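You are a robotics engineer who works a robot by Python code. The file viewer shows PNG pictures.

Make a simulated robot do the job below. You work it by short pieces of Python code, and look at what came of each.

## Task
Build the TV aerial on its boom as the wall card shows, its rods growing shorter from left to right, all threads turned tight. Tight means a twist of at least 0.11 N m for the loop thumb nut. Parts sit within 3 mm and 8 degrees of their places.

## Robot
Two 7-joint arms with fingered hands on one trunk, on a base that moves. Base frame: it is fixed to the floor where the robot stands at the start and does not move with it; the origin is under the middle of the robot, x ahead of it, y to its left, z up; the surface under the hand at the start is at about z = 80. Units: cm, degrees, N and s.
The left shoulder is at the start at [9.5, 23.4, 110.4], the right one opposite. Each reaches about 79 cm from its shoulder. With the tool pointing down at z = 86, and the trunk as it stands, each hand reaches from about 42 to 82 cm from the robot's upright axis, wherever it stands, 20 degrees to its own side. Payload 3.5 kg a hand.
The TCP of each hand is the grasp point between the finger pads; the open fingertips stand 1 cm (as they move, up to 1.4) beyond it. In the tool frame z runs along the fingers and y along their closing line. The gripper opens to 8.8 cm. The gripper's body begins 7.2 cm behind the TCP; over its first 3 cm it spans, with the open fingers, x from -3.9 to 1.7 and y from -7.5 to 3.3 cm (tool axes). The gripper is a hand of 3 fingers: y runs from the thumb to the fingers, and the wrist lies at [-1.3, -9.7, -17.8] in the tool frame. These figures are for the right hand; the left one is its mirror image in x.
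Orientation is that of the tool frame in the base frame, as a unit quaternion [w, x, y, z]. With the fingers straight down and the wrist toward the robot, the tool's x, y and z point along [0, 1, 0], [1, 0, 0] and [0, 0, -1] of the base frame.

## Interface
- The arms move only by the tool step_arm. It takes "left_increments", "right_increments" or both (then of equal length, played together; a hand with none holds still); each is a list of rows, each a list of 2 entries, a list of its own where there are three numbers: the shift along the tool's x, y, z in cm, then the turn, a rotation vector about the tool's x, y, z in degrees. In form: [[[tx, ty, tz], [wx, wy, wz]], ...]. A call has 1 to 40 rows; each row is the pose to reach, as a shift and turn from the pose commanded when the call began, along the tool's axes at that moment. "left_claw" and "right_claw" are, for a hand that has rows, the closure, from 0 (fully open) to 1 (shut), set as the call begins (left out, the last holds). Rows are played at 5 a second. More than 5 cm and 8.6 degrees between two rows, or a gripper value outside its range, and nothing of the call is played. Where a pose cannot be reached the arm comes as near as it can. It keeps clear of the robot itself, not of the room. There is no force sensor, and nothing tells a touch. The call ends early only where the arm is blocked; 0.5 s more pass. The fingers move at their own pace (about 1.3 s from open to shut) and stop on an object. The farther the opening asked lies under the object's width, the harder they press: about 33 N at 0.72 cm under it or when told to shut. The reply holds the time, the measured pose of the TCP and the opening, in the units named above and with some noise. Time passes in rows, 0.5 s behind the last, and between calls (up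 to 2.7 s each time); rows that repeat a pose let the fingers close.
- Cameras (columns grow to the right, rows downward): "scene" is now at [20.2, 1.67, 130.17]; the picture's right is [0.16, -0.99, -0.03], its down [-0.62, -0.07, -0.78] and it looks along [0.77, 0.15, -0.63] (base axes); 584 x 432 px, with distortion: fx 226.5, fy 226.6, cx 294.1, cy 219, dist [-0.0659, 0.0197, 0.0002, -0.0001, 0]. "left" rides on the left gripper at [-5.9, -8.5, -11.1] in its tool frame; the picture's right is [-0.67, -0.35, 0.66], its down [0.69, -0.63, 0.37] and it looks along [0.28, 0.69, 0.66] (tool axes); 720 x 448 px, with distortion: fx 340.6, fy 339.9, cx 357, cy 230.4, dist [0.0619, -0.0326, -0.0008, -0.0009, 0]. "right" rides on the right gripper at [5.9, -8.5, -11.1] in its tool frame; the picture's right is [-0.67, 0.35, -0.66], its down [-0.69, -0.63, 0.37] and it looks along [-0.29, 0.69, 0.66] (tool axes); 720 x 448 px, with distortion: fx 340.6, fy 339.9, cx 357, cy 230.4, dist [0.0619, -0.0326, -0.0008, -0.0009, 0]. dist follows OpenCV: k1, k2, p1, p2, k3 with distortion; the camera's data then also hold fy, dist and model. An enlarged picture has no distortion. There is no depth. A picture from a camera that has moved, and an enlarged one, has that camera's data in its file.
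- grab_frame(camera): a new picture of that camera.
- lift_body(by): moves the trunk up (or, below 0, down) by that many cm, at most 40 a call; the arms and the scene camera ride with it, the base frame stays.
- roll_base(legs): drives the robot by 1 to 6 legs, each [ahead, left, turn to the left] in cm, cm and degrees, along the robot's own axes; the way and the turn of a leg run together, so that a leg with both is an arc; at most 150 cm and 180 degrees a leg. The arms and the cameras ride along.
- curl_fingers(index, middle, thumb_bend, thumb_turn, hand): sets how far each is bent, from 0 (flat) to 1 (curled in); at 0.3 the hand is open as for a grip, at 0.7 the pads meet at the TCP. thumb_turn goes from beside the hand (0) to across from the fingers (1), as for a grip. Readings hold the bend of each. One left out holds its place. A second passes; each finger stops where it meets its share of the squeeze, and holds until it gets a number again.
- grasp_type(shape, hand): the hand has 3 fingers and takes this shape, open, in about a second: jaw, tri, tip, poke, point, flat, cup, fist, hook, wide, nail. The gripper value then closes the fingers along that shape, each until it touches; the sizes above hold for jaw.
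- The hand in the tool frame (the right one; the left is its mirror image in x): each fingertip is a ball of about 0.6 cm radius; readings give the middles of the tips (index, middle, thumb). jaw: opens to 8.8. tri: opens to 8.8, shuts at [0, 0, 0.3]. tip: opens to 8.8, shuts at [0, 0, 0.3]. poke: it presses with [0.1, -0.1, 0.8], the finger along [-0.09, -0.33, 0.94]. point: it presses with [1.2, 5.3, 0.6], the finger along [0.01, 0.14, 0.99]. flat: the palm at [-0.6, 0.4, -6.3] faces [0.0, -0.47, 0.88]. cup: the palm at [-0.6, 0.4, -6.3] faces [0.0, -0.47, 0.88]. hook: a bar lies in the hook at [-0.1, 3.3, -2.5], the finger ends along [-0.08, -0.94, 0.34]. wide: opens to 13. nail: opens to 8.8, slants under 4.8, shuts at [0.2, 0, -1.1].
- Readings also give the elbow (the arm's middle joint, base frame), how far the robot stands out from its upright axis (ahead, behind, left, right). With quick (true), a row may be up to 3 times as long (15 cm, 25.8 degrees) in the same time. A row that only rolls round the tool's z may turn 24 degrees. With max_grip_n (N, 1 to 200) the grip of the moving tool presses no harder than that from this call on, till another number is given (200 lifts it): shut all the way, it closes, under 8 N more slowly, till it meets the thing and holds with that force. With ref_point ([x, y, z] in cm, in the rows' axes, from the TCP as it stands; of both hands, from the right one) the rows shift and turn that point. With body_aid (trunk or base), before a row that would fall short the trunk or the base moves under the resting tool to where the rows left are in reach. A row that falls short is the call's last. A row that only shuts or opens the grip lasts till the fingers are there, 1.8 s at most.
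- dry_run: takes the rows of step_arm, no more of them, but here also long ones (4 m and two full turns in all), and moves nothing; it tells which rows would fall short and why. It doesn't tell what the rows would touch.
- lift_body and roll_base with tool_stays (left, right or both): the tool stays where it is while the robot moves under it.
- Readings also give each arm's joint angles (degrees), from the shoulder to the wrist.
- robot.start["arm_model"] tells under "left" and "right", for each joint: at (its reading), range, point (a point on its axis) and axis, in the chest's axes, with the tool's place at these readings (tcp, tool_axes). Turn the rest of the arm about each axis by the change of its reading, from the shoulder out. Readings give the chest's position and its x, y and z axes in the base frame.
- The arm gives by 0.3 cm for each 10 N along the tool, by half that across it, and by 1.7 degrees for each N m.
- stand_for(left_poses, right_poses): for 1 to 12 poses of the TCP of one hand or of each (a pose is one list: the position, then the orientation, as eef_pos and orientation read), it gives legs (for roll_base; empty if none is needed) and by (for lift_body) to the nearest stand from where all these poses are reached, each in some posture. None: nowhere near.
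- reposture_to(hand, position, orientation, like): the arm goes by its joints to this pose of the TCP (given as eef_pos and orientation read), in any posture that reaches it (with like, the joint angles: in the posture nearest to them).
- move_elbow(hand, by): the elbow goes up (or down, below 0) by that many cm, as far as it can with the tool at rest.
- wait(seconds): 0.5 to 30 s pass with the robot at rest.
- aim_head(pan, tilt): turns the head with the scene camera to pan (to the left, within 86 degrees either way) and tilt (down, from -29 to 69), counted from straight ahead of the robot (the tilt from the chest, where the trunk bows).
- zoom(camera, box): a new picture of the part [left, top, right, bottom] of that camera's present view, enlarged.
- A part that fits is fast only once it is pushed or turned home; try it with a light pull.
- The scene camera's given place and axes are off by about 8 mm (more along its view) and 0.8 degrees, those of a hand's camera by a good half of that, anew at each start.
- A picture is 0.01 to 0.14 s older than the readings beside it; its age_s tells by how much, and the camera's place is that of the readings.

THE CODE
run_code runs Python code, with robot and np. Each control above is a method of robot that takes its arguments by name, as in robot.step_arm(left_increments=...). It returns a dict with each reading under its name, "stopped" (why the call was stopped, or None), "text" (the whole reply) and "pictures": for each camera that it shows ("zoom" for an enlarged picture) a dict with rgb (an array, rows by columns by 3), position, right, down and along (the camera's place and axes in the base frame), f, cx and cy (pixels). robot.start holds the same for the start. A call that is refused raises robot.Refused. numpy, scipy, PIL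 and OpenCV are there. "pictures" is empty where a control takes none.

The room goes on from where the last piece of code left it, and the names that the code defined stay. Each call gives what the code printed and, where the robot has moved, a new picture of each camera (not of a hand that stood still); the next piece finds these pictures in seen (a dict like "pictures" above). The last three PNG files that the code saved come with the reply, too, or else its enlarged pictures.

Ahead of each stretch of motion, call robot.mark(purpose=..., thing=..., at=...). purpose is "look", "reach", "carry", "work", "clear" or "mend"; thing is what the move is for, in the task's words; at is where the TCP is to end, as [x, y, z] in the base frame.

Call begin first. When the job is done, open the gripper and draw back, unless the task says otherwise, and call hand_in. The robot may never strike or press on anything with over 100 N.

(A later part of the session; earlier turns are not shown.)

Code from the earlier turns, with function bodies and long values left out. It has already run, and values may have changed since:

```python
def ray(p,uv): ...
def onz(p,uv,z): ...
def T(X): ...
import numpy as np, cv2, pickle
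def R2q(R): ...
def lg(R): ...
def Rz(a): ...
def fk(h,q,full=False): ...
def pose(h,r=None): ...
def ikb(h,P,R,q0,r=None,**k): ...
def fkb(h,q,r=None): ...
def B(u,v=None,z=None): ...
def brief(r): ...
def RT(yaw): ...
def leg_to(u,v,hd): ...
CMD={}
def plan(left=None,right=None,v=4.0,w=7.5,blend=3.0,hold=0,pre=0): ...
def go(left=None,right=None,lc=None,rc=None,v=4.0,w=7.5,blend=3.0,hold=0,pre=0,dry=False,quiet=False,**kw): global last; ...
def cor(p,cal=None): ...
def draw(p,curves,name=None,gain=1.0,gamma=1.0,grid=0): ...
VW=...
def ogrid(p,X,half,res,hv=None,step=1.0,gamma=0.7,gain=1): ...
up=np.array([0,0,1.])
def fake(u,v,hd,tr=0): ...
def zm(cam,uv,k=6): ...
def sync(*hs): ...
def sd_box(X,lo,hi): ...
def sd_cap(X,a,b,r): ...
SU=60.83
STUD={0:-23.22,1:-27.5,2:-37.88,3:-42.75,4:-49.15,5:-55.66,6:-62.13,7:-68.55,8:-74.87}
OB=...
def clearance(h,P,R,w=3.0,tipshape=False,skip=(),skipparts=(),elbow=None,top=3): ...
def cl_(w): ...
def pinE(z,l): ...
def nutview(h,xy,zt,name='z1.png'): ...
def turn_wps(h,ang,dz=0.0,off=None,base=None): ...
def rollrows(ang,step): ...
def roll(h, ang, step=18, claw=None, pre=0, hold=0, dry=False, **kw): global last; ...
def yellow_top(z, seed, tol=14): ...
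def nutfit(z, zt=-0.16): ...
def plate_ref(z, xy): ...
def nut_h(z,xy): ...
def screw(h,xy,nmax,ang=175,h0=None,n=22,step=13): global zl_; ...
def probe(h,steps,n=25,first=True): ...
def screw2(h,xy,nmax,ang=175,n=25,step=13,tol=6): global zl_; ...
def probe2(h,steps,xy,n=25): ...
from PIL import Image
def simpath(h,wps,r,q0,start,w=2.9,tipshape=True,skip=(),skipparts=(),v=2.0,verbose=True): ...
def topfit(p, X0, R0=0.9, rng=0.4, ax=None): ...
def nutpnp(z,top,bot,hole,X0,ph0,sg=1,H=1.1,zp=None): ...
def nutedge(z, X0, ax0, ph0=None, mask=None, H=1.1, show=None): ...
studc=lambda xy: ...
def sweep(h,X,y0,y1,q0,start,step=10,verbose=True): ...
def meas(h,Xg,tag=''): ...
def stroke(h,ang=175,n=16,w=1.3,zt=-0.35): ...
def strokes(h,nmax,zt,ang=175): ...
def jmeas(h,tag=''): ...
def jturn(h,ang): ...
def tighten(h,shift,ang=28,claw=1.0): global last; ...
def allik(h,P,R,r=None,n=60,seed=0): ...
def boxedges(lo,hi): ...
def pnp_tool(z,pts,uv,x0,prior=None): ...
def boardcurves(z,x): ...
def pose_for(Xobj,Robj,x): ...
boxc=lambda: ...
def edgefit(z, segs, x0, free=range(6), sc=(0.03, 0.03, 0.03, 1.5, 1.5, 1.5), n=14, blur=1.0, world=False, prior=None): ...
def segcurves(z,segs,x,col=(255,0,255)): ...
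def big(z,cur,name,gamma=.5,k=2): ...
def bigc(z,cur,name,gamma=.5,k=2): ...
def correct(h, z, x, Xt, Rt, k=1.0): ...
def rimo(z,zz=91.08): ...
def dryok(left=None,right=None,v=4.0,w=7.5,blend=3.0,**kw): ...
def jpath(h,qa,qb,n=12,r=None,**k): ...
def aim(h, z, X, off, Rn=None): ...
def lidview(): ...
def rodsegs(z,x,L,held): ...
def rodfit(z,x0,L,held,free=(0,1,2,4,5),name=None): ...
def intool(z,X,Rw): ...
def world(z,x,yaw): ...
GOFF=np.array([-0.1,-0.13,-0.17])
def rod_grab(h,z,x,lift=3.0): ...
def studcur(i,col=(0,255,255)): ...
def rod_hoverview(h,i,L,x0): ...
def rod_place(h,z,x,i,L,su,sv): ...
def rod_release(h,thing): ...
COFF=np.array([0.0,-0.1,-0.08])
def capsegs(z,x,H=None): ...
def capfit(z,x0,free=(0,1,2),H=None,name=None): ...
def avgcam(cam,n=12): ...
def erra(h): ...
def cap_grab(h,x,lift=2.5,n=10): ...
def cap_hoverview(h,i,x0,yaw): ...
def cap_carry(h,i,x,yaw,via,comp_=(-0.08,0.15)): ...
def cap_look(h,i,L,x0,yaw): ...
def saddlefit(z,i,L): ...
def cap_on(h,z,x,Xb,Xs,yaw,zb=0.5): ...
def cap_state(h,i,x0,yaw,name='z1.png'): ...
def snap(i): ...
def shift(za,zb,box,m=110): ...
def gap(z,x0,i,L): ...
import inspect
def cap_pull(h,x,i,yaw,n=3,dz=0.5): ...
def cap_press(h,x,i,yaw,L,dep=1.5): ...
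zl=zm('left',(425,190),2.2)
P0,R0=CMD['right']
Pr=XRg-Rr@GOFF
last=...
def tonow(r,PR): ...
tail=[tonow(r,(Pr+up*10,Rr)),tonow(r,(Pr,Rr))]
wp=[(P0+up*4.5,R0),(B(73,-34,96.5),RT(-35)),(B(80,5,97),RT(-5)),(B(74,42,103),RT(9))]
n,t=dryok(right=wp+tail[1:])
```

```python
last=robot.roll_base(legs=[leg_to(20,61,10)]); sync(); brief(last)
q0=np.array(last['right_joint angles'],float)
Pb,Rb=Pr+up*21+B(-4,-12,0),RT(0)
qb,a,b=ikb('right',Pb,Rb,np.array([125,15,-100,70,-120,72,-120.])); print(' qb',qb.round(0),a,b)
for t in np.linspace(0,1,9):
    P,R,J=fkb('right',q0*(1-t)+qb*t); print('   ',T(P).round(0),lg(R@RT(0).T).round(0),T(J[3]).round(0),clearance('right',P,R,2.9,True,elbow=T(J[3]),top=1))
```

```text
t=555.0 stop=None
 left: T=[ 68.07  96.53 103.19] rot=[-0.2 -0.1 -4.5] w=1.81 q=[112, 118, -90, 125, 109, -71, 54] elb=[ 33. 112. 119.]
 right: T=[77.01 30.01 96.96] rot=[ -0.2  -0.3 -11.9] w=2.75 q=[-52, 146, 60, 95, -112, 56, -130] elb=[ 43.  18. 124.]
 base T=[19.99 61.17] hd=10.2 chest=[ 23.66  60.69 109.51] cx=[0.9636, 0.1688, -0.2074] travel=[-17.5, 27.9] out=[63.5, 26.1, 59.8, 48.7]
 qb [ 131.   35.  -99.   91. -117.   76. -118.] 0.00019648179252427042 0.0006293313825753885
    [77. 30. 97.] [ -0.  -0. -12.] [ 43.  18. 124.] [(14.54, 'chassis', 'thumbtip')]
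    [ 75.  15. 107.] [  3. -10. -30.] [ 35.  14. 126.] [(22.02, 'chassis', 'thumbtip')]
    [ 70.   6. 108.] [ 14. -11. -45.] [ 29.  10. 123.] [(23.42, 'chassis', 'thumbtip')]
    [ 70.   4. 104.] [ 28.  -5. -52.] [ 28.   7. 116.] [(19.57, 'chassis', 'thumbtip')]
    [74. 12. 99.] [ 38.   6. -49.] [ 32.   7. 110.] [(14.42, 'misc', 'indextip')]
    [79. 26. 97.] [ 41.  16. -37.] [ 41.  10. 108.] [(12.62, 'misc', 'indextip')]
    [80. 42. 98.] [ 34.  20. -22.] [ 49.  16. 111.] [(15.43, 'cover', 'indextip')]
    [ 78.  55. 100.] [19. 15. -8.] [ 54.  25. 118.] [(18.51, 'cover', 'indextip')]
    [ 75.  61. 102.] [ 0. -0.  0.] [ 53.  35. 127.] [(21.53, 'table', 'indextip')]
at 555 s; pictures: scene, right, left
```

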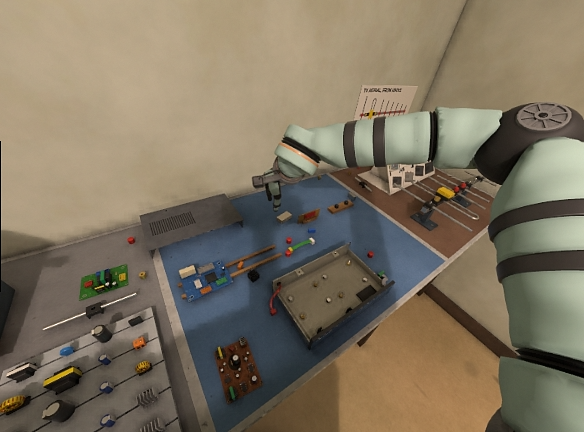

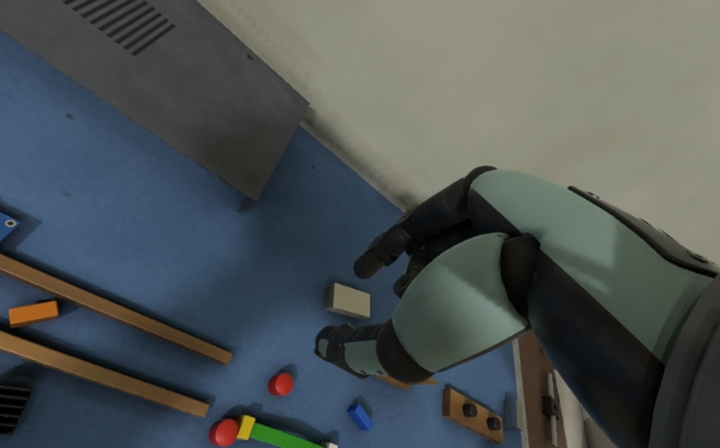

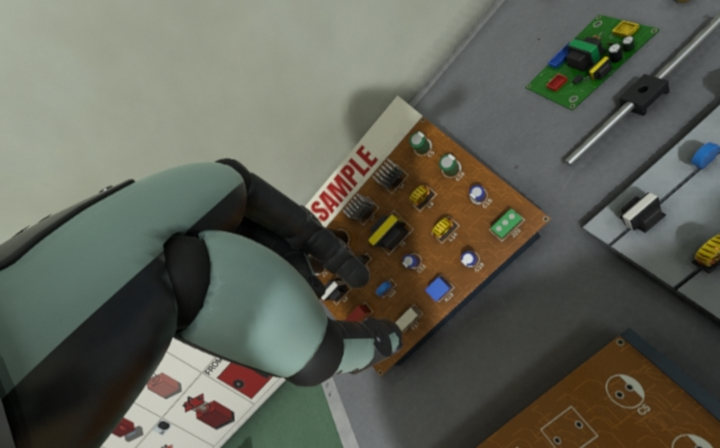

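```python
VW['RT']=zm('right',(260,380),3.0); VW['SP']=zm('scene',(292,250),4)
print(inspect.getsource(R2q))
try:
    last=robot.reposture_to(hand='right',position=[float(v) for v in Pb],orientation=[float(v) for v in R2q(Rb)],like=[float(v) for v in qb]); sync(); brief(last)
except robot.Refused as e: print('refused',e)
```

```text
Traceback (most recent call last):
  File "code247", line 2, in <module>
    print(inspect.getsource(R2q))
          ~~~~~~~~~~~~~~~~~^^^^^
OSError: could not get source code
at 555 s; pictures: 1370_zoom.png, 1371_zoom.png
```

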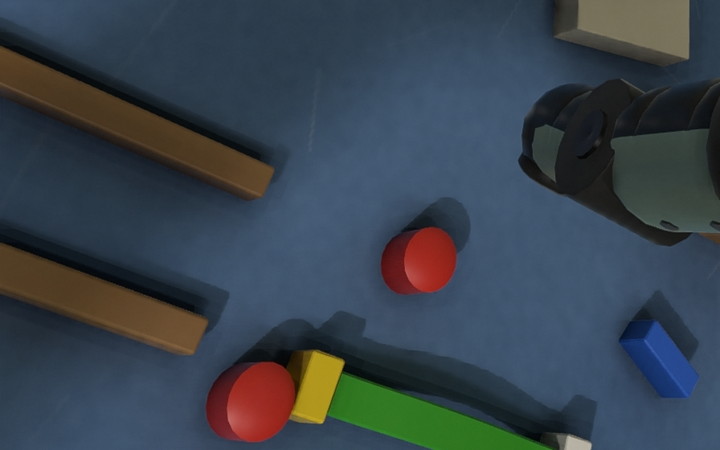

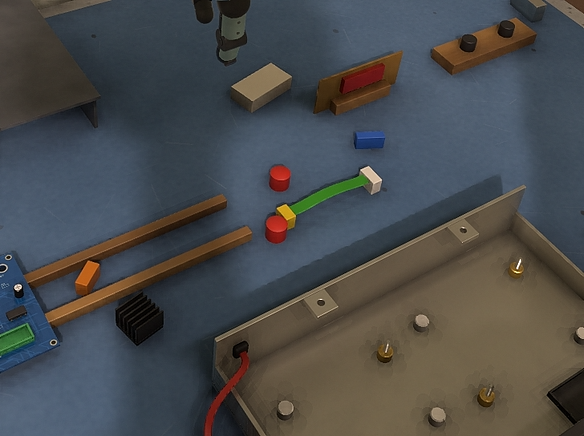

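```python
from scipy.spatial.transform import Rotation as Rot_
def quat(R): q=Rot_.from_matrix(R).as_quat(); return [float(q[3]),float(q[0]),float(q[1]),float(q[2])]
print(quat(pose('right')[1]),last['right_orientation'])
try:
    last=robot.reposture_to(hand='right',position=[float(v) for v in Pb],orientation=quat(Rb),like=[float(v) for v in qb]); sync(); brief(last)
except robot.Refused as e: print('refused',e)
```

```text
[0.0029993567069721335, 0.6878524714656093, 0.7258443230872564, 0.0] [0.003, 0.688, 0.726, 0.0]
t=559.6 stop=None
 left: T=[ 68.11  96.49 103.21] rot=[-0.3  0.  -4.5] w=1.81 q=[108, 118, -86, 125, 110, -70, 54] elb=[ 33. 112. 119.]
 right: T=[ 75.24  61.14 102.4 ] rot=[-0.1  0.1 -0.1] w=2.75 q=[132, 35, -98, 92, -118, 77, -118] elb=[ 53.  34. 127.]
 base T=[19.99 61.16] hd=10.1 chest=[ 23.66  60.69 109.31] cx=[0.963, 0.1686, -0.2101] travel=[-17.5, 27.9] out=[58.8, 26.1, 59.7, 30.5]
at 560 s; pictures: scene, right
```

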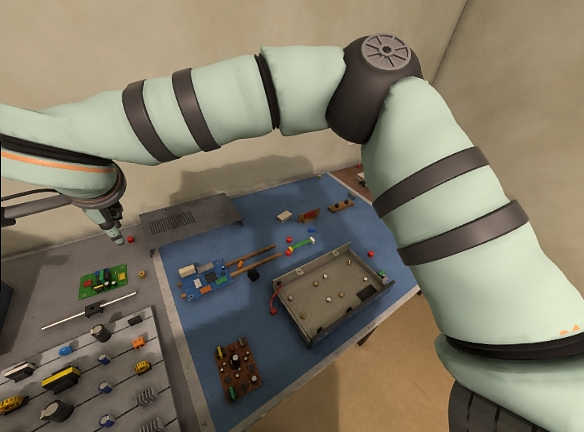

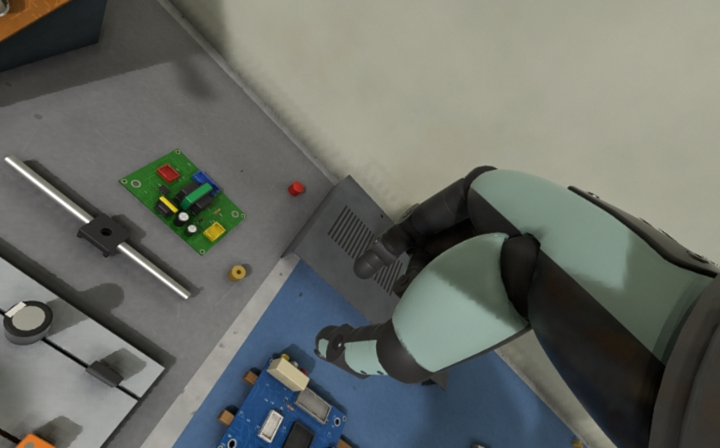

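```python
zr=zm('right',(130,250),2.3); VW['RU']=zr
Image.fromarray(ogrid(cor(zr),B(78,72,81.6),11,0.03,hv=11,step=1)).save('z1.png')
rp=cor(dict(seen['right'],cam='right'))
print('hole',T(onz(rp,(106,231),81.6)),'capG',T(onz(rp,(298,186),81.27)))
def tri2(a,ua,b,ub):
    o1,d1=ray(a,ua); o2,d2=ray(b,ub); t=np.linalg.lstsq(np.c_[d1,-d2],o2-o1,rcond=None)[0]; return (o1+d1*t[0]+o2+d2*t[1])/2, np.linalg.norm(o1+d1*t[0]-o2-d2*t[1])
X,e=tri2(rp,(28,319),cor(zl),(425,440)); print('capacitor top',T(X),e)
last=robot.grasp_type(shape='jaw',hand='right')
last=robot.lift_body(by=-10,tool_stays='left'); sync(); brief(last)
```

```text
hole [79.13 72.97 81.6 ] capG [98.37 63.98 81.27]
capacitor top [71.05 70.95 84.89] 0.041192223436450584
t=562.8 stop=None
 left: T=[ 67.97  96.42 103.28] rot=[-0.1 -0.2 -4.5] w=1.81 q=[126, 122, -68, 119, 135, -102, 62] elb=[ 37. 111. 107.]
 right: T=[75.08 61.16 92.49] rot=[ 0.1  0.1 -0. ] w=8.04 q=[146, 40, -99, 102, -117, 81, -113] elb=[ 56.  33. 117.]
 base T=[19.99 61.16] hd=10.2 chest=[28.5  60.31 98.02] cx=[0.9163, 0.1602, -0.3672] travel=[-7.5, 37.9] out=[61.3, 26.1, 59.6, 30.6]
at 563 s; pictures: scene, right, z1.png
```

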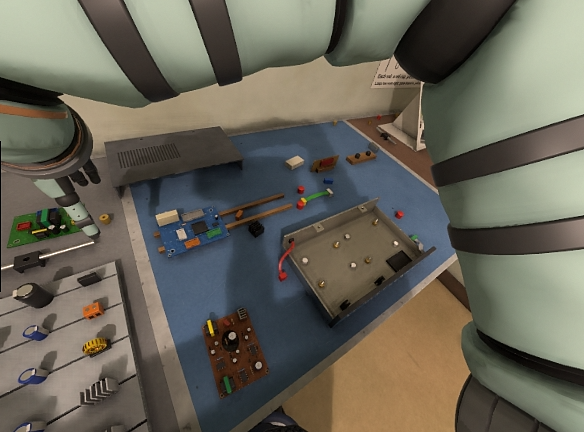

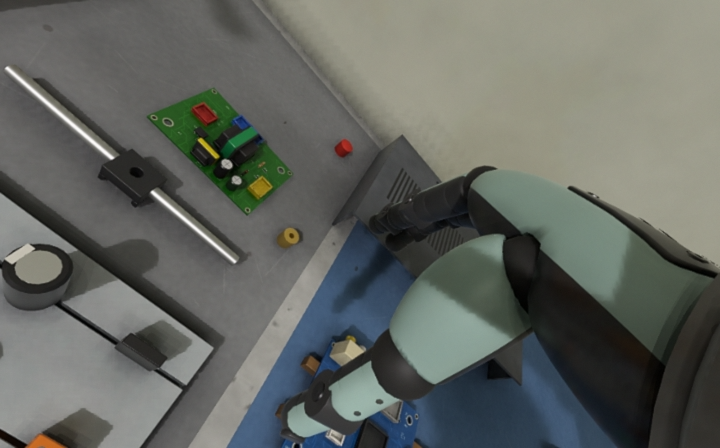

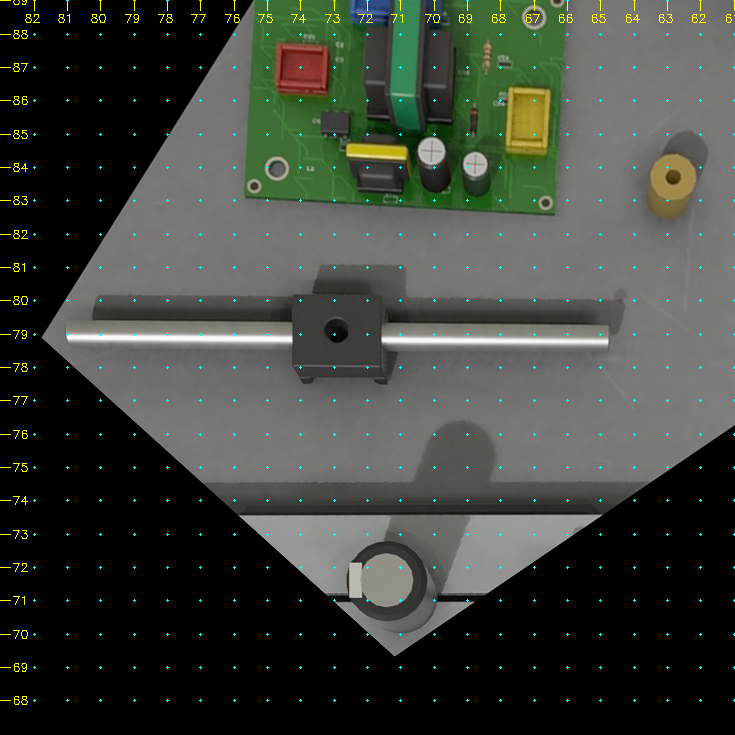

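```python
OB['bigcap']=lambda X:sd_cap(X,(71.05,70.95,81),(71.05,70.95,84.2),1.2)
OB['gpcb']=lambda X:sd_box(X,(83.3,66.5,80),(90,75.5,82.6))
OB['tray']=lambda X:sd_box(X,(46,62,80),(73.6,86,83))
OB['sample']=lambda X:sd_box(X,(80,84,80),(100,105,91))
XRg=B(79.1,72.93,81.6); Rr=RT(0.6); Pr=XRg-Rr@GOFF
print(clearance('right',Pr,Rr,3.4,False,top=5))
wp=[(Pr+up*7+B(0,-1,0),Rr),(Pr+up*2.1,Rr)]
n,t=dryok(right=wp+[(Pr,Rr)]); print(t)
if t.startswith('every'):
    go(right=wp,rc=cl_(3.4),v=3.0)
    z=zm('right',(315,300),2.5); x,s=rodfit(z,intool(z,XRg,Rr),16.5,False,free=(0,1,5),name='z1.png'); print(x,s,world(z,x,0))
```

```text
[(0.29, 'gpcb', 'middle'), (0.53, 'table', 'indextip'), (1.58, 'tray', 'thumbtip'), (2.76, 'bigcap', 'thenar'), (8.89, 'sample', 'index')]
every row is in reach
t=566.8 stop=None
 left: T=[ 67.97  96.42 103.14] rot=[-0.2 -0.1 -4.5] w=1.81 q=[126, 122, -68, 119, 135, -102, 62] elb=[ 37. 111. 107.]
 right: T=[79.12 73.07 83.44] rot=[-0.1 -0.1  0.5] w=3.36 q=[138, 12, -101, 73, -119, 76, -112] elb=[ 59.  46. 110.]
 base T=[19.99 61.16] hd=10.1 chest=[28.55 60.41 98.15] cx=[0.9161, 0.1599, -0.3678] travel=[-7.5, 37.9] out=[63.1, 26.1, 59.6, 30.4]
  err right [-0.11  0.04 -0.09] [-0.07 -0.09 -0.07]
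[ 0.02 -0.19  1.7   0.06  0.12  1.48] 8.402182014654821 (array([79.08, 73.05, 81.6 ]), array([ 0.  , -0.  , -0.87]))
at 567 s; pictures: scene, right, z1.png
```

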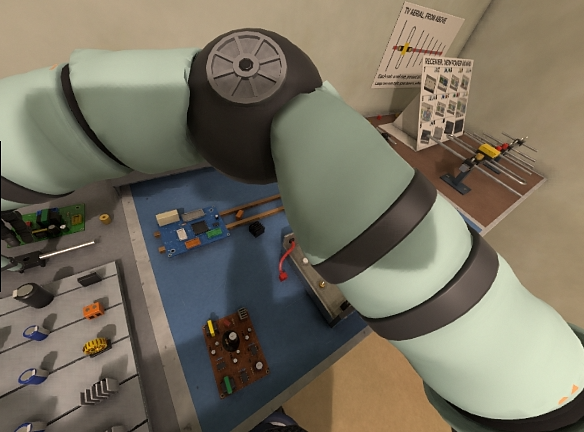

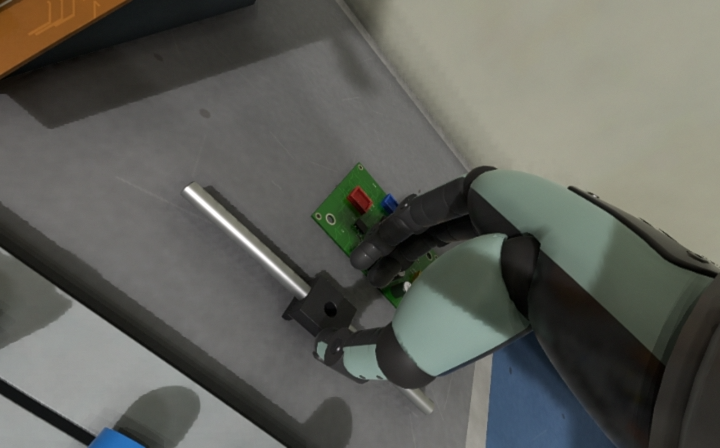

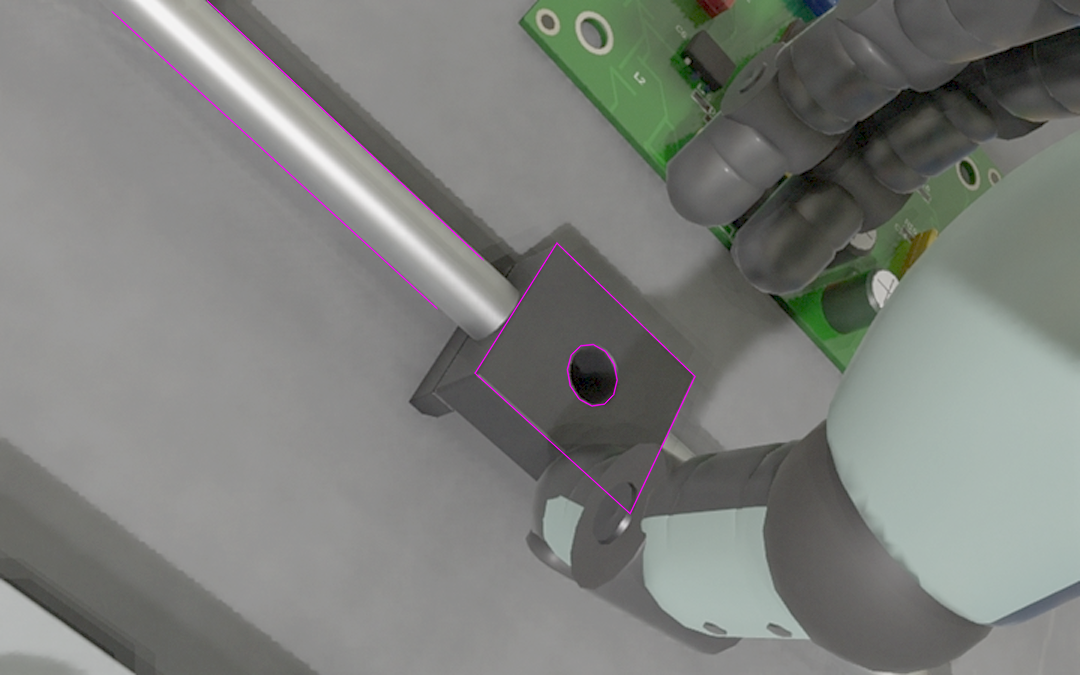

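```python
rod_grab('right',z,x)
z=zm('right',(315,305),2.5); RX,s=rodfit(z,np.r_[GOFF,0,0,0],16.5,True,name='z1.png'); print(RX,s,world(z,RX,0))
```

```text
[[0.49, 1.48, 0.35], [-1.06, 1.55, 0.28], [0.03, -1.46, 0.16]] 1.73
[-0.08 -0.13 -0.15  0.    0.    1.44] 6.961249343917848 (array([79.13, 72.78, 84.58]), array([-0.23,  0.02, -2.12]))
at 571 s; pictures: scene, right, z1.png
```

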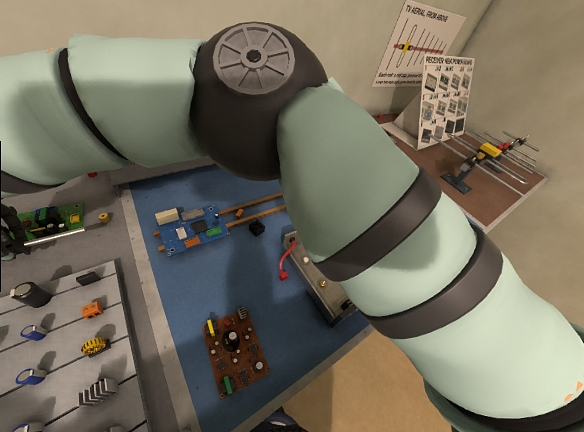

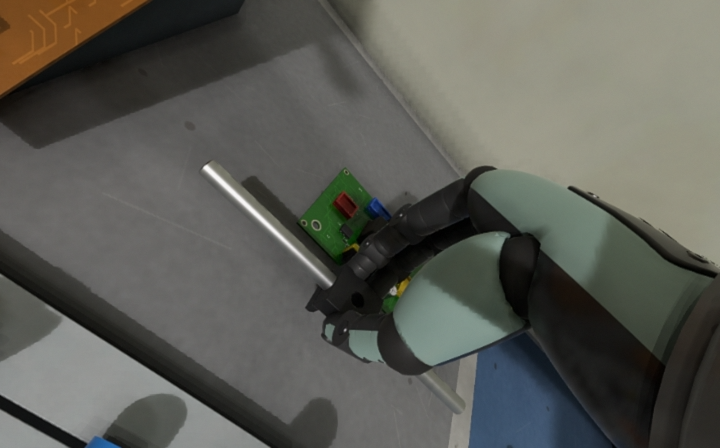

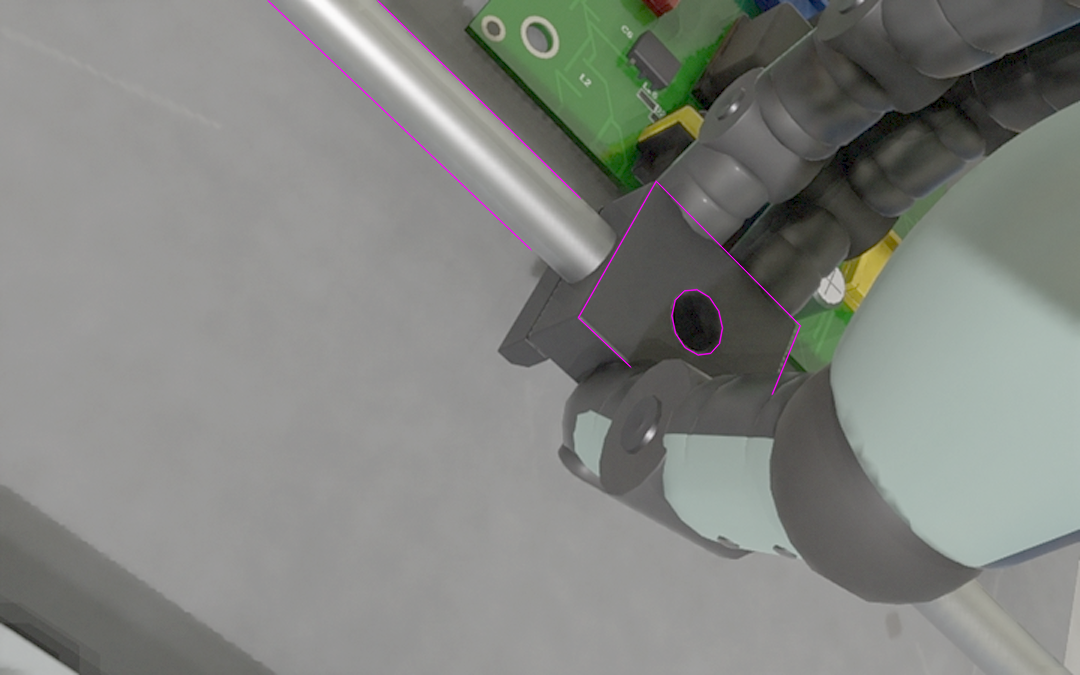

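```python
r=fake(0,0,15,0)
for q in ([96,106,-117,62,-109,58,-129],[-25.5,88.5,34,84,-142,73,-143],[-52,147,61,95,-112,56,-130],[138,12,-101,73,-119,76,-112],[0,90,0,60,0,0,0],[90,90,0,60,0,0,0],[90,62,0,60,0,0,0],[0,62,0,60,0,0,0]):
    p,Rt,pts,axs=fk('right',q,True); print(q,'ax1',axs[0].round(2),'ax3',axs[2].round(2),'ang',round(np.degrees(np.arccos(axs[0]@axs[2]))),'sh',pts[1].round(1),'elb',pts[3].round(1))
```

```text
[96, 106, -117, 62, -109, 58, -129] ax1 [-0.   -0.96  0.3 ] ax3 [ 0.02 -0.95  0.3 ] ang 1 sh [  5.6 -23.4   2.2] elb [  8.9 -52.4  10.1]
[-25.5, 88.5, 34, 84, -142, 73, -143] ax1 [-0.   -0.96  0.3 ] ax3 [-0.14 -0.99  0.  ] ang 19 sh [  2.7 -24.    0.2] elb [  1.4 -54.2   0.8]
[-52, 147, 61, 95, -112, 56, -130] ax1 [-0.   -0.96  0.3 ] ax3 [ 0.5  -0.62  0.61] ang 40 sh [  2.  -23.8   0.8] elb [ 19.6 -40.9  18.6]
[138, 12, -101, 73, -119, 76, -112] ax1 [-0.   -0.96  0.3 ] ax3 [0.66 0.3  0.68] ang 95 sh [  4.9 -23.    3.4] elb [ 25.2 -11.3  22.6]
[0, 90, 0, 60, 0, 0, 0] ax1 [-0.   -0.96  0.3 ] ax3 [ 0. -1. -0.] ang 17 sh [  3.6 -24.1   0.1] elb [  6.5 -54.2   0.1]
[90, 90, 0, 60, 0, 0, 0] ax1 [-0.   -0.96  0.3 ] ax3 [ 0.29 -0.91  0.28] ang 17 sh [  5.6 -23.5   2. ] elb [ 14.4 -50.1  13.3]
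[90, 62, 0, 60, 0, 0, 0] ax1 [-0.   -0.96  0.3 ] ax3 [ 0.71 -0.67  0.21] ang 45 sh [  5.6 -23.5   2. ] elb [ 26.9 -42.9  11.1]
[0, 62, 0, 60, 0, 0, 0] ax1 [-0.   -0.96  0.3 ] ax3 [ 0.   -0.88 -0.47] ang 45 sh [  3.6 -24.1   0.1] elb [  6.5 -50.6 -14.1]
at 571 s; pictures: none, as the robot has not moved
```

```python
zs=zm('scene',(330,380),2.5); Image.fromarray(draw(zs,[],gamma=.6)).save('z1.png')
sp=cor(dict(seen['scene'],cam='scene'))
for uv in [(258,430),(283,410),(305,428)]:
    print(uv,[T(onz(sp,uv,zz)).round(0) for zz in (10,25,40,60)])
for k in ('S0','S1','SL','SA'):
    print(k,np.asarray(VW[k]['rgb']).shape)
Image.fromarray(np.vstack([np.hstack([cv2.resize(draw(VW[k],[],gamma=.6),(584,432)) for k in ks]) for ks in (('S0','S1'),('SL','SA'))])).save('z2.png')
```

```text
(258, 430) [array([38., 51., 10.]), array([39., 51., 25.]), array([40., 51., 40.]), array([42., 52., 60.])]
(283, 410) [array([38., 40., 10.]), array([39., 42., 25.]), array([40., 44., 40.]), array([42., 46., 60.])]
(305, 428) [array([29., 36., 10.]), array([32., 39., 25.]), array([34., 41., 40.]), array([37., 44., 60.])]
S0 (432, 584, 3)
S1 (432, 584, 3)
SL (432, 584, 3)
SA (432, 584, 3)
at 571 s; pictures: z1.png, z2.png
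```

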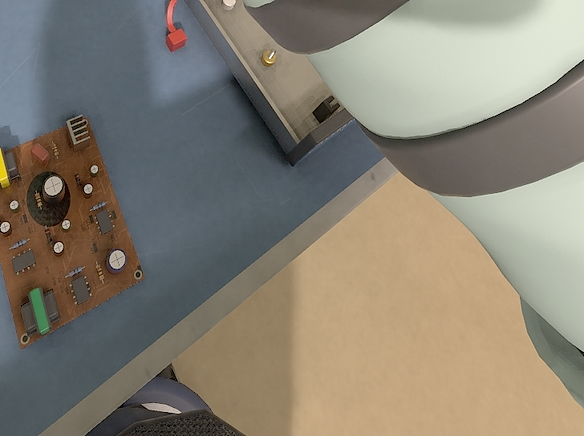

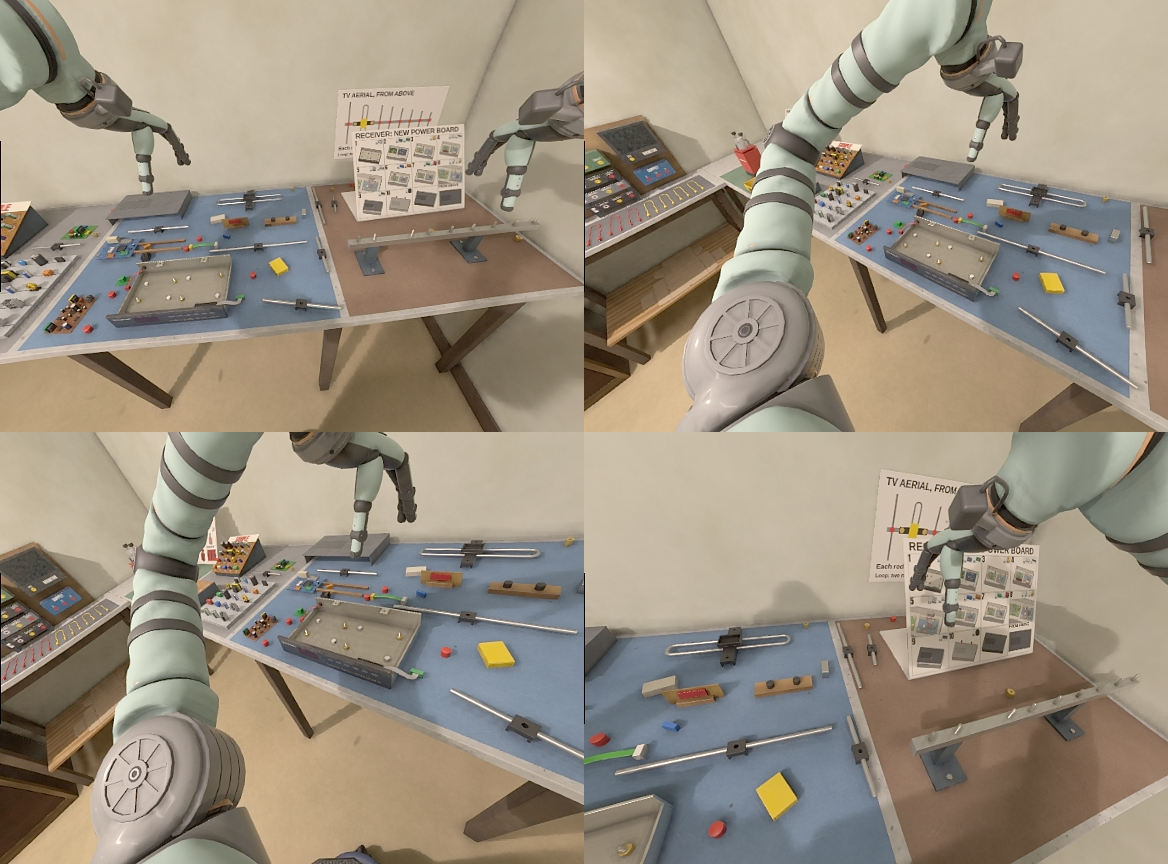

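```python
s0=cor(VW['S0'])
for uv in [(172,401),(166,408),(319,388),(330,388),(440,368),(455,368),(505,425)]:
    print(uv,T(onz(s0,uv,0)).round(1))
Image.fromarray(ogrid(s0,B(50,-10,0),40,0.16,hv=85,step=10)).save('z1.png')
Image.fromarray(ogrid(cor(VW['SL']),B(25,0,15),25,0.1,hv=40,step=5)).save('z2.png')
```

```text
(172, 401) [52.7 56.5  0. ]
(166, 408) [50.2 58.5  0. ]
(319, 388) [ 51.3 -14.4   0. ]
(330, 388) [ 50.7 -19.7   0. ]
(440, 368) [ 52.2 -76.9   0. ]
(455, 368) [ 51.2 -84.4   0. ]
(505, 425) [ 28.8 -91.7   0. ]
at 571 s; pictures: z1.png, z2.png
```

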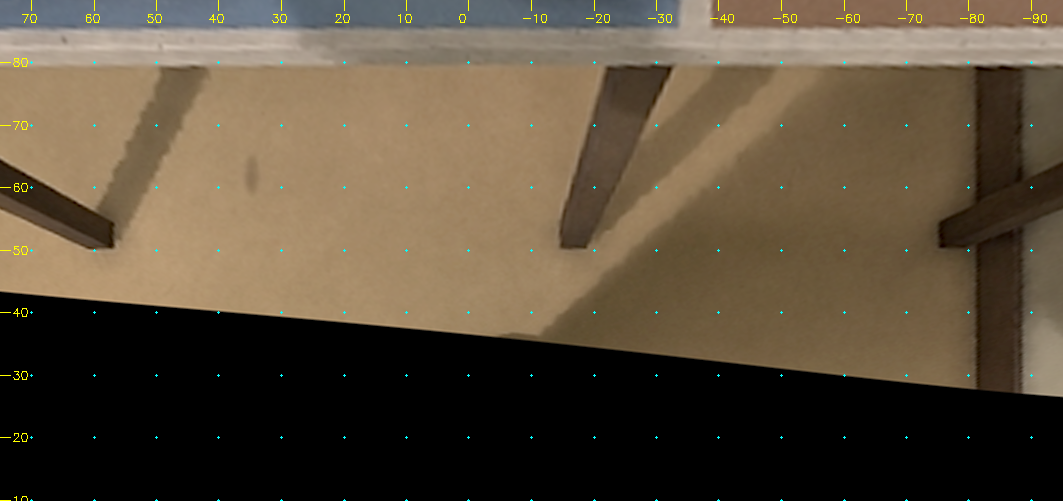

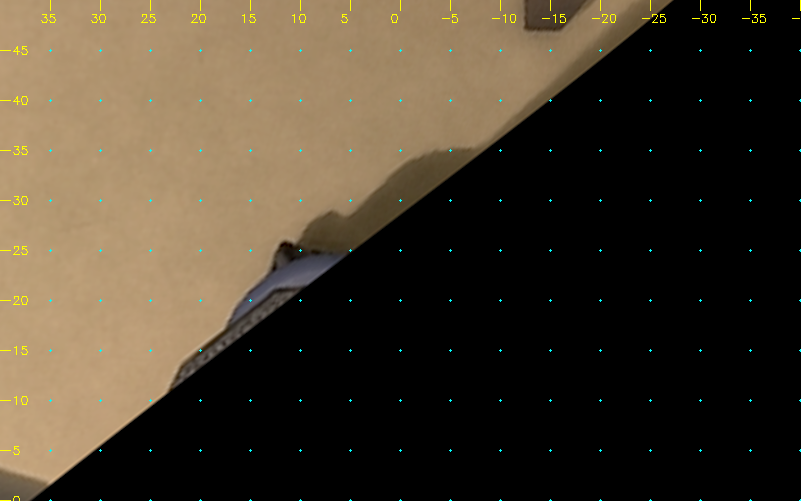

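```python
PR,RR=CMD['right']
wr=[(PR+up*6,RR),(B(78,55,97),RT(-18)),(B(73,22,100),RT(-62))]
yG=-12; XG=B(98.2,63.85,81.27); Rg=RT(yG); Pg=XG-Rg@COFF
wl=[(B(72,92,102),RT(-5)),(B(88,76,97),RT(-9)),(Pg+up*7,Rg),(Pg+up*1.9,Rg)]
print(clearance('left',Pg,Rg,2.9,True,top=4))
simpath('left',wl,last,last['left_joint angles'],CMD['left'],w=2.9)
pl=plan(left=wl,right=wr); print('min hand dist',min(np.linalg.norm(a[0]-b[0]) for a,b in zip(pl['left'],pl['right'])))
n,t=dryok(left=wl,right=wr); print(n,t); print(dryok(left=wl+[(Pg,Rg)]))
```

```text
[(0.29, 'table', 'indextip'), (1.88, 'cover', 'index'), (4.65, 'backwall', 'middle'), (4.82, 'gpcb', 'thumb')]
left short 0.0 margin 25 q [110.0, 39.0, -76.0, 55.0, 92.0, -71.0, 59.0] elb [ 67.  85. 100.] [(2.19, 'table', 'indextip', 28), (2.55, 'cover', 'indextip', 28)]
min hand dist 23.609084325071038
17 every row is in reach
(16, 'every row is in reach')
at 571 s; pictures: scene
```

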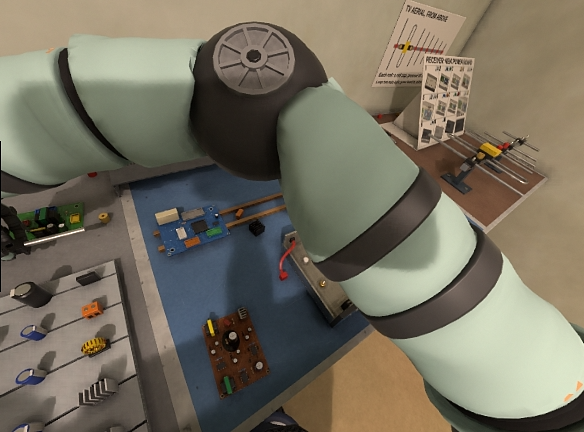

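```python
robot.mark(purpose='reach',thing='red cap',at=[float(v) for v in Pg])
go(left=wl,right=wr,lc=cl_(2.9),v=3.5)
z=zm('left',(392,305),3.5); x,s=capfit(z,intool(z,XG,Rg)*np.array([1,1,1,0,0,0]),free=(0,1),name='z1.png'); print(x,s,world(z,x,yG))
x2,s2=capfit(z,x,free=(0,1,2)); print(x2,s2)
```

```text
t=575.6 stop=None
 left: T=[98.11 64.   83.12] rot=[ -0.3   0.2 -12.2] w=2.75 q=[110, 41, -75, 58, 91, -72, 60] elb=[ 67.  86. 100.]
 right: T=[72.77 21.94 99.92] rot=[ -0.1  -0.4 -61.9] w=1.77 q=[158, 85, -116, 107, -136, 122, -123] elb=[ 43.  13. 116.]
 base T=[19.99 61.16] hd=10.1 chest=[28.71 59.91 97.89] cx=[0.9141, 0.1605, -0.3725] travel=[-7.5, 37.9] out=[81.4, 26.1, 35.9, 52.7]
  err left [-0.19  0.17  0.03] [-0.25  0.24 -0.16]
  err right [-0.23 -0.06 -0.08] [-0.28 -0.23  0.07]
[0.05 0.25 1.75 0.   0.   0.  ] 9.706708326996754 (array([98.43, 63.93, 81.27]), array([-0.15,  0.15,  0.02]))
[0.05 0.26 1.77 0.   0.   0.  ] 9.710445852962051
at 576 s; pictures: scene, right, left, z1.png
```

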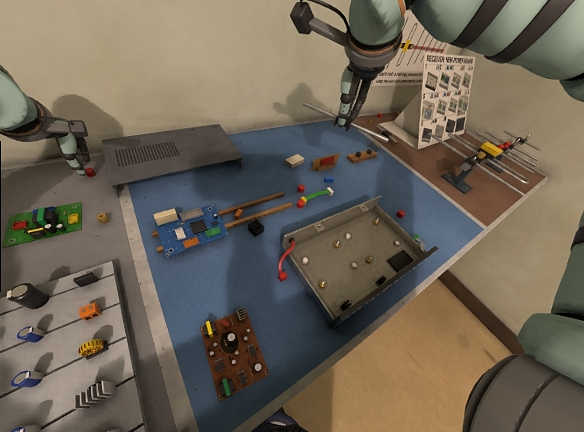

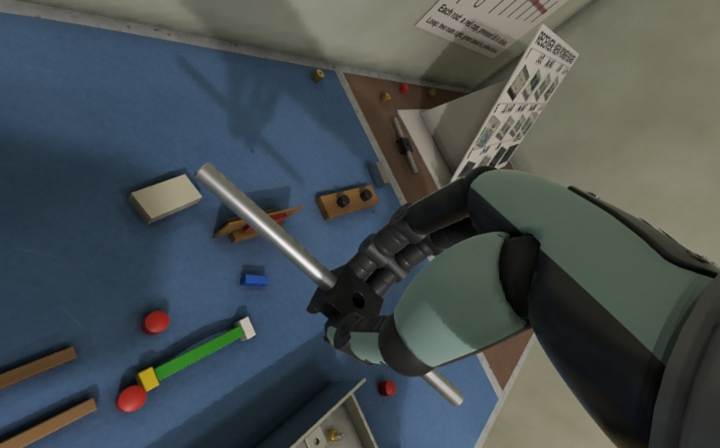

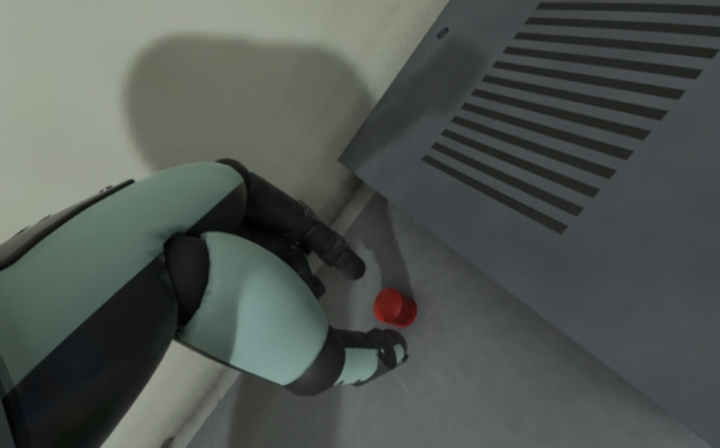

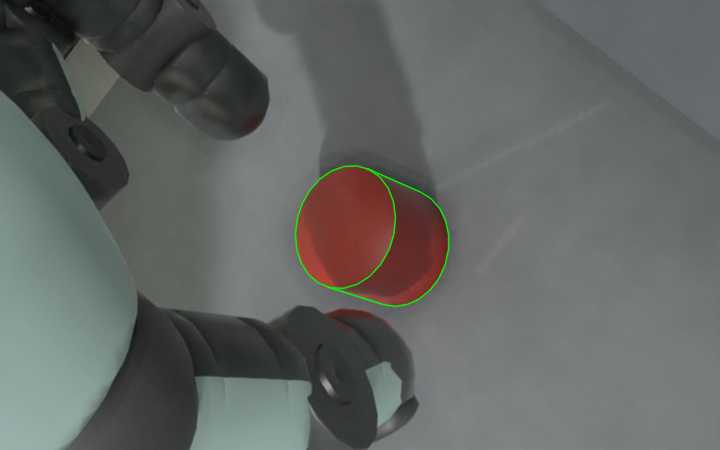

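```python
VW['RV']=zm('right',(440,110),3.0); Image.fromarray(draw(VW['RV'],[],gamma=.55)).resize((1080,675)).save('z1.png')
VW['RW']=zm('right',(170,365),3.0)
z,xG=cap_grab('left',x2)
```

```text
[[-0.09, 1.2, 0.33], [0.05, -1.09, 0.16]] 1.33
held [ 0.08  0.05 -0.27  2.75 -0.65  0.  ] 9.9
at 579 s; pictures: scene, left, z1.png, z3.png
```

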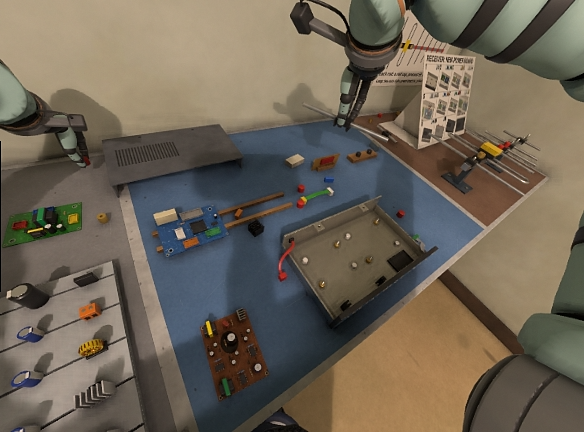

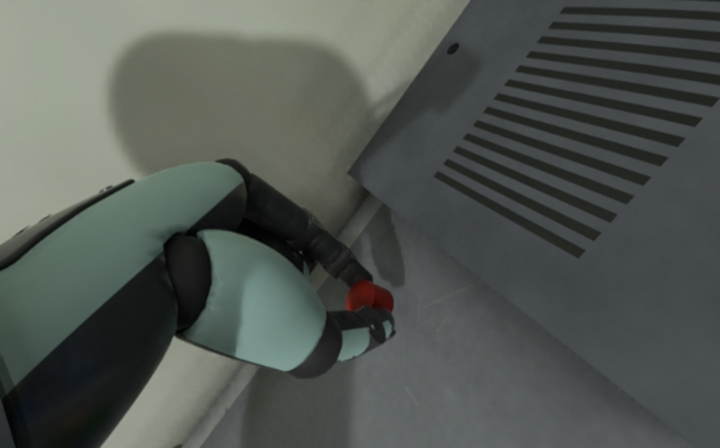

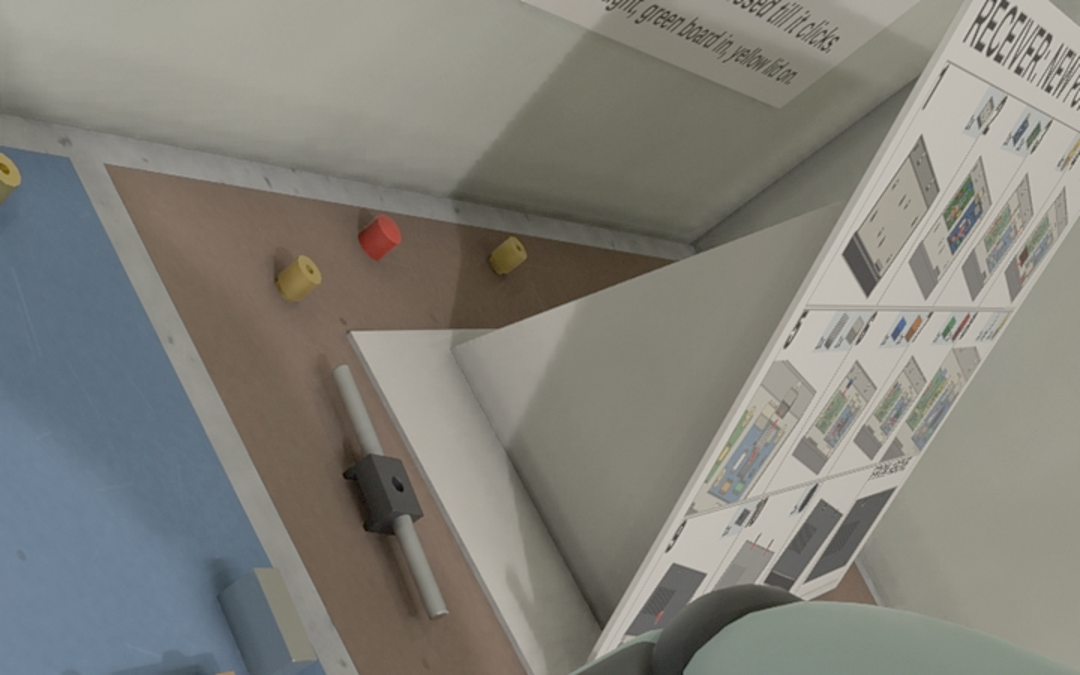

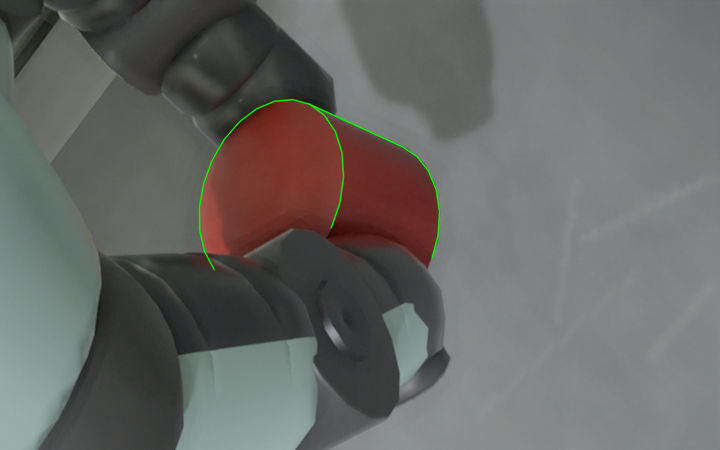

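```python
Ph6,Rh6=pose_for(B(SU,STUD[6]+0.25,93.2),RT(-90),RX)
def robotframe(PR,st_from,st_to):
    # pose that rides along when the base goes from st_from to st_to
    M=Rz(st_to[2]-st_from[2]); return (B(st_to[0],st_to[1],0)+M@(PR[0]-B(st_from[0],st_from[1],0)),M@PR[1])
now=(19.99,61.16,10.1)
for st in [(17,-6,0),(14,-10,-5),(16,-12,-5),(17,-8,-8)]:
    r=fake(*st,-10); s0_=robotframe(CMD['right'],now,st); print(st,'start',T(s0_[0]).round(0))
    wp=[(Ph6+up*5,Rh6),(Ph6-up*3.4,Rh6)]
    q=simpath('right',wp,r,last['right_joint angles'],s0_,w=2.2,tipshape=False,skip=('studs','boom'))
    print('   ',dryok(right=[tonow(r,p) for p in wp]))
    wp=[(B(SU,STUD[8],98),RT(-90)),(B(SU,STUD[8],89.8),RT(-90))]
    simpath('right',wp,r,last['right_joint angles'],s0_,w=2.2,tipshape=False,skip=('studs','boom'))
    l0=robotframe(CMD['left'],now,st)
    wl=[(l0[0]+up*10,l0[1]),(B(62,-14,100),RT(-45)),(B(SU,STUD[0],96),RT(-55)),(B(SU,STUD[0],91),RT(-55))]
    simpath('left',wl[1:],r,last['left_joint angles'],wl[0],w=2.2,skip=('studs','boom'))
    print('   ',dryok(left=[tonow(r,p) for p in wl]))
```

```text
(17, -6, 0) start [ 62. -54. 100.]
right short 0.0 margin 15 q [141.0, 89.0, -119.0, 103.0, -139.0, 111.0, -106.0] elb [ 32. -59. 112.] [(1.59, 'postR', 'thumbtip', 10), (2.17, 'rod5', 'thumbtip', 10), (2.45, 'rod7', 'middle', 10)]
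    (7, 'every row is in reach')
right short 0.0 margin 15 q [135.0, 90.0, -119.0, 80.0, -133.0, 97.0, -120.0] elb [ 31. -60. 110.] [(2.22, 'rod7', 'thumbtip', 16)]
left short 0.0 margin 21 q [122.0, 47.0, -71.0, 119.0, 100.0, -86.0, 90.0] elb [ 66.  13. 108.] [(0.27, 'rod1', 'indextip', 26), (1.22, 'loop', 'indextip', 26), (1.28, 'nutA', 'indextip', 26)]
    (16, 'every row is in reach')
(14, -10, -5) start [ 55. -62. 100.]
right short 0.0 margin 15 q [136.0, 72.0, -112.0, 96.0, -135.0, 112.0, -102.0] elb [ 32. -61. 113.] [(1.59, 'postR', 'thumbtip', 9), (2.17, 'rod5', 'thumbtip', 9), (2.45, 'rod7', 'middle', 9)]
    (6, 'every row is in reach')
right short 0.0 margin 15 q [131.0, 76.0, -113.0, 76.0, -131.0, 100.0, -116.0] elb [ 31. -62. 111.] [(2.22, 'rod7', 'thumbtip', 13)]
left short 0.0 margin 16 q [117.0, 63.0, -69.0, 127.0, 102.0, -85.0, 85.0] elb [ 64.  13. 107.] [(-1.04, 'card', 'index', 1), (0.27, 'rod1', 'indextip', 25), (1.22, 'loop', 'indextip', 25), (1.28, 'nutA', 'indextip', 25)]
    (16, 'every row is in reach')
(16, -12, -5) start [ 57. -64. 100.]
right short 0.0 margin 15 q [138.0, 74.0, -112.0, 103.0, -135.0, 115.0, -99.0] elb [ 33. -63. 113.] [(1.59, 'postR', 'thumbtip', 8), (2.17, 'rod5', 'thumbtip', 8), (2.45, 'rod7', 'middle', 8)]
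    (6, 'every row is in reach')
right short 0.0 margin 15 q [134.0, 80.0, -115.0, 85.0, -134.0, 103.0, -113.0] elb [ 31. -65. 111.] [(2.22, 'rod7', 'thumbtip', 11)]
left short 0.0 margin 11 q [118.0, 67.0, -69.0, 133.0, 103.0, -85.0, 89.0] elb [ 65.  13. 108.] [(-1.88, 'card', 'palm', 0), (0.27, 'rod1', 'indextip', 26), (1.22, 'loop', 'indextip', 26), (1.28, 'nutA', 'indextip', 26)]
    (17, 'every row is in reach')
(17, -8, -8) start [ 55. -62. 100.]
right short 0.0 margin 15 q [137.0, 73.0, -112.0, 98.0, -135.0, 110.0, -103.0] elb [ 32. -60. 113.] [(1.59, 'postR', 'thumbtip', 9), (2.17, 'rod5', 'thumbtip', 9), (2.45, 'rod7', 'middle', 9)]
    (6, 'every row is in reach')
right short 0.0 margin 15 q [131.0, 76.0, -113.0, 77.0, -131.0, 98.0, -117.0] elb [ 31. -61. 110.] [(2.22, 'rod7', 'thumbtip', 13)]
left short 0.0 margin 11 q [120.0, 63.0, -71.0, 131.0, 103.0, -88.0, 95.0] elb [ 68.  12. 108.] [(-1.88, 'card', 'palm', 0), (0.27, 'rod1', 'indextip', 26), (1.22, 'loop', 'indextip', 26), (1.28, 'nutA', 'indextip', 26)]
    (17, 'every row is in reach')
at 579 s; pictures: scene
```

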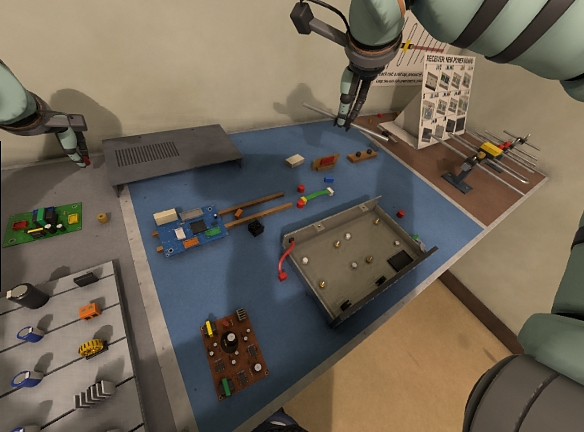

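```python
PST=(14,-8,-4)
tl=robotframe((B(63,-12,100),RT(-47)),PST,now); print(T(tl[0]),T(robotframe(CMD['right'],now,PST)[0]))
PL,RL_=CMD['left']
wl=[(PL+up*6,RL_),(B(84,64,97),RT(-20)),tl]
n,t=dryok(left=wl); print(t)
if t.startswith('every'):
    robot.mark(purpose='carry',thing='16.5 cm rod and red cap',at=[float(v) for v in Ph6-up*3.4])
    go(left=wl,quiet=True)
    last=robot.roll_base(legs=[leg_to(*PST)]); sync(); brief(last)
```

```text
[ 68.49  69.22 100.  ] [ 55.87 -58.89 100.  ]
every row is in reach
t=587.1 stop=None
 left: T=[ 62.78 -11.11 100.02] rot=[ -0.1   0.1 -47. ] w=1.32 q=[127, 82, -64, 127, 125, -93, 79] elb=[ 58.  25. 111.]
 right: T=[ 55.6  -58.01 100.  ] rot=[ -0.2  -0.5 -76. ] w=1.83 q=[158, 85, -116, 107, -136, 122, -123] elb=[ 25. -59. 116.]
 base T=[13.76 -7.83] hd=-4.0 chest=[ 22.11 -10.26  97.8 ] cx=[0.9256, -0.0673, -0.3726] travel=[-7.5, 38.0] out=[59.2, 26.5, 51.3, 52.7]
at 587 s; pictures: scene, right, left
```

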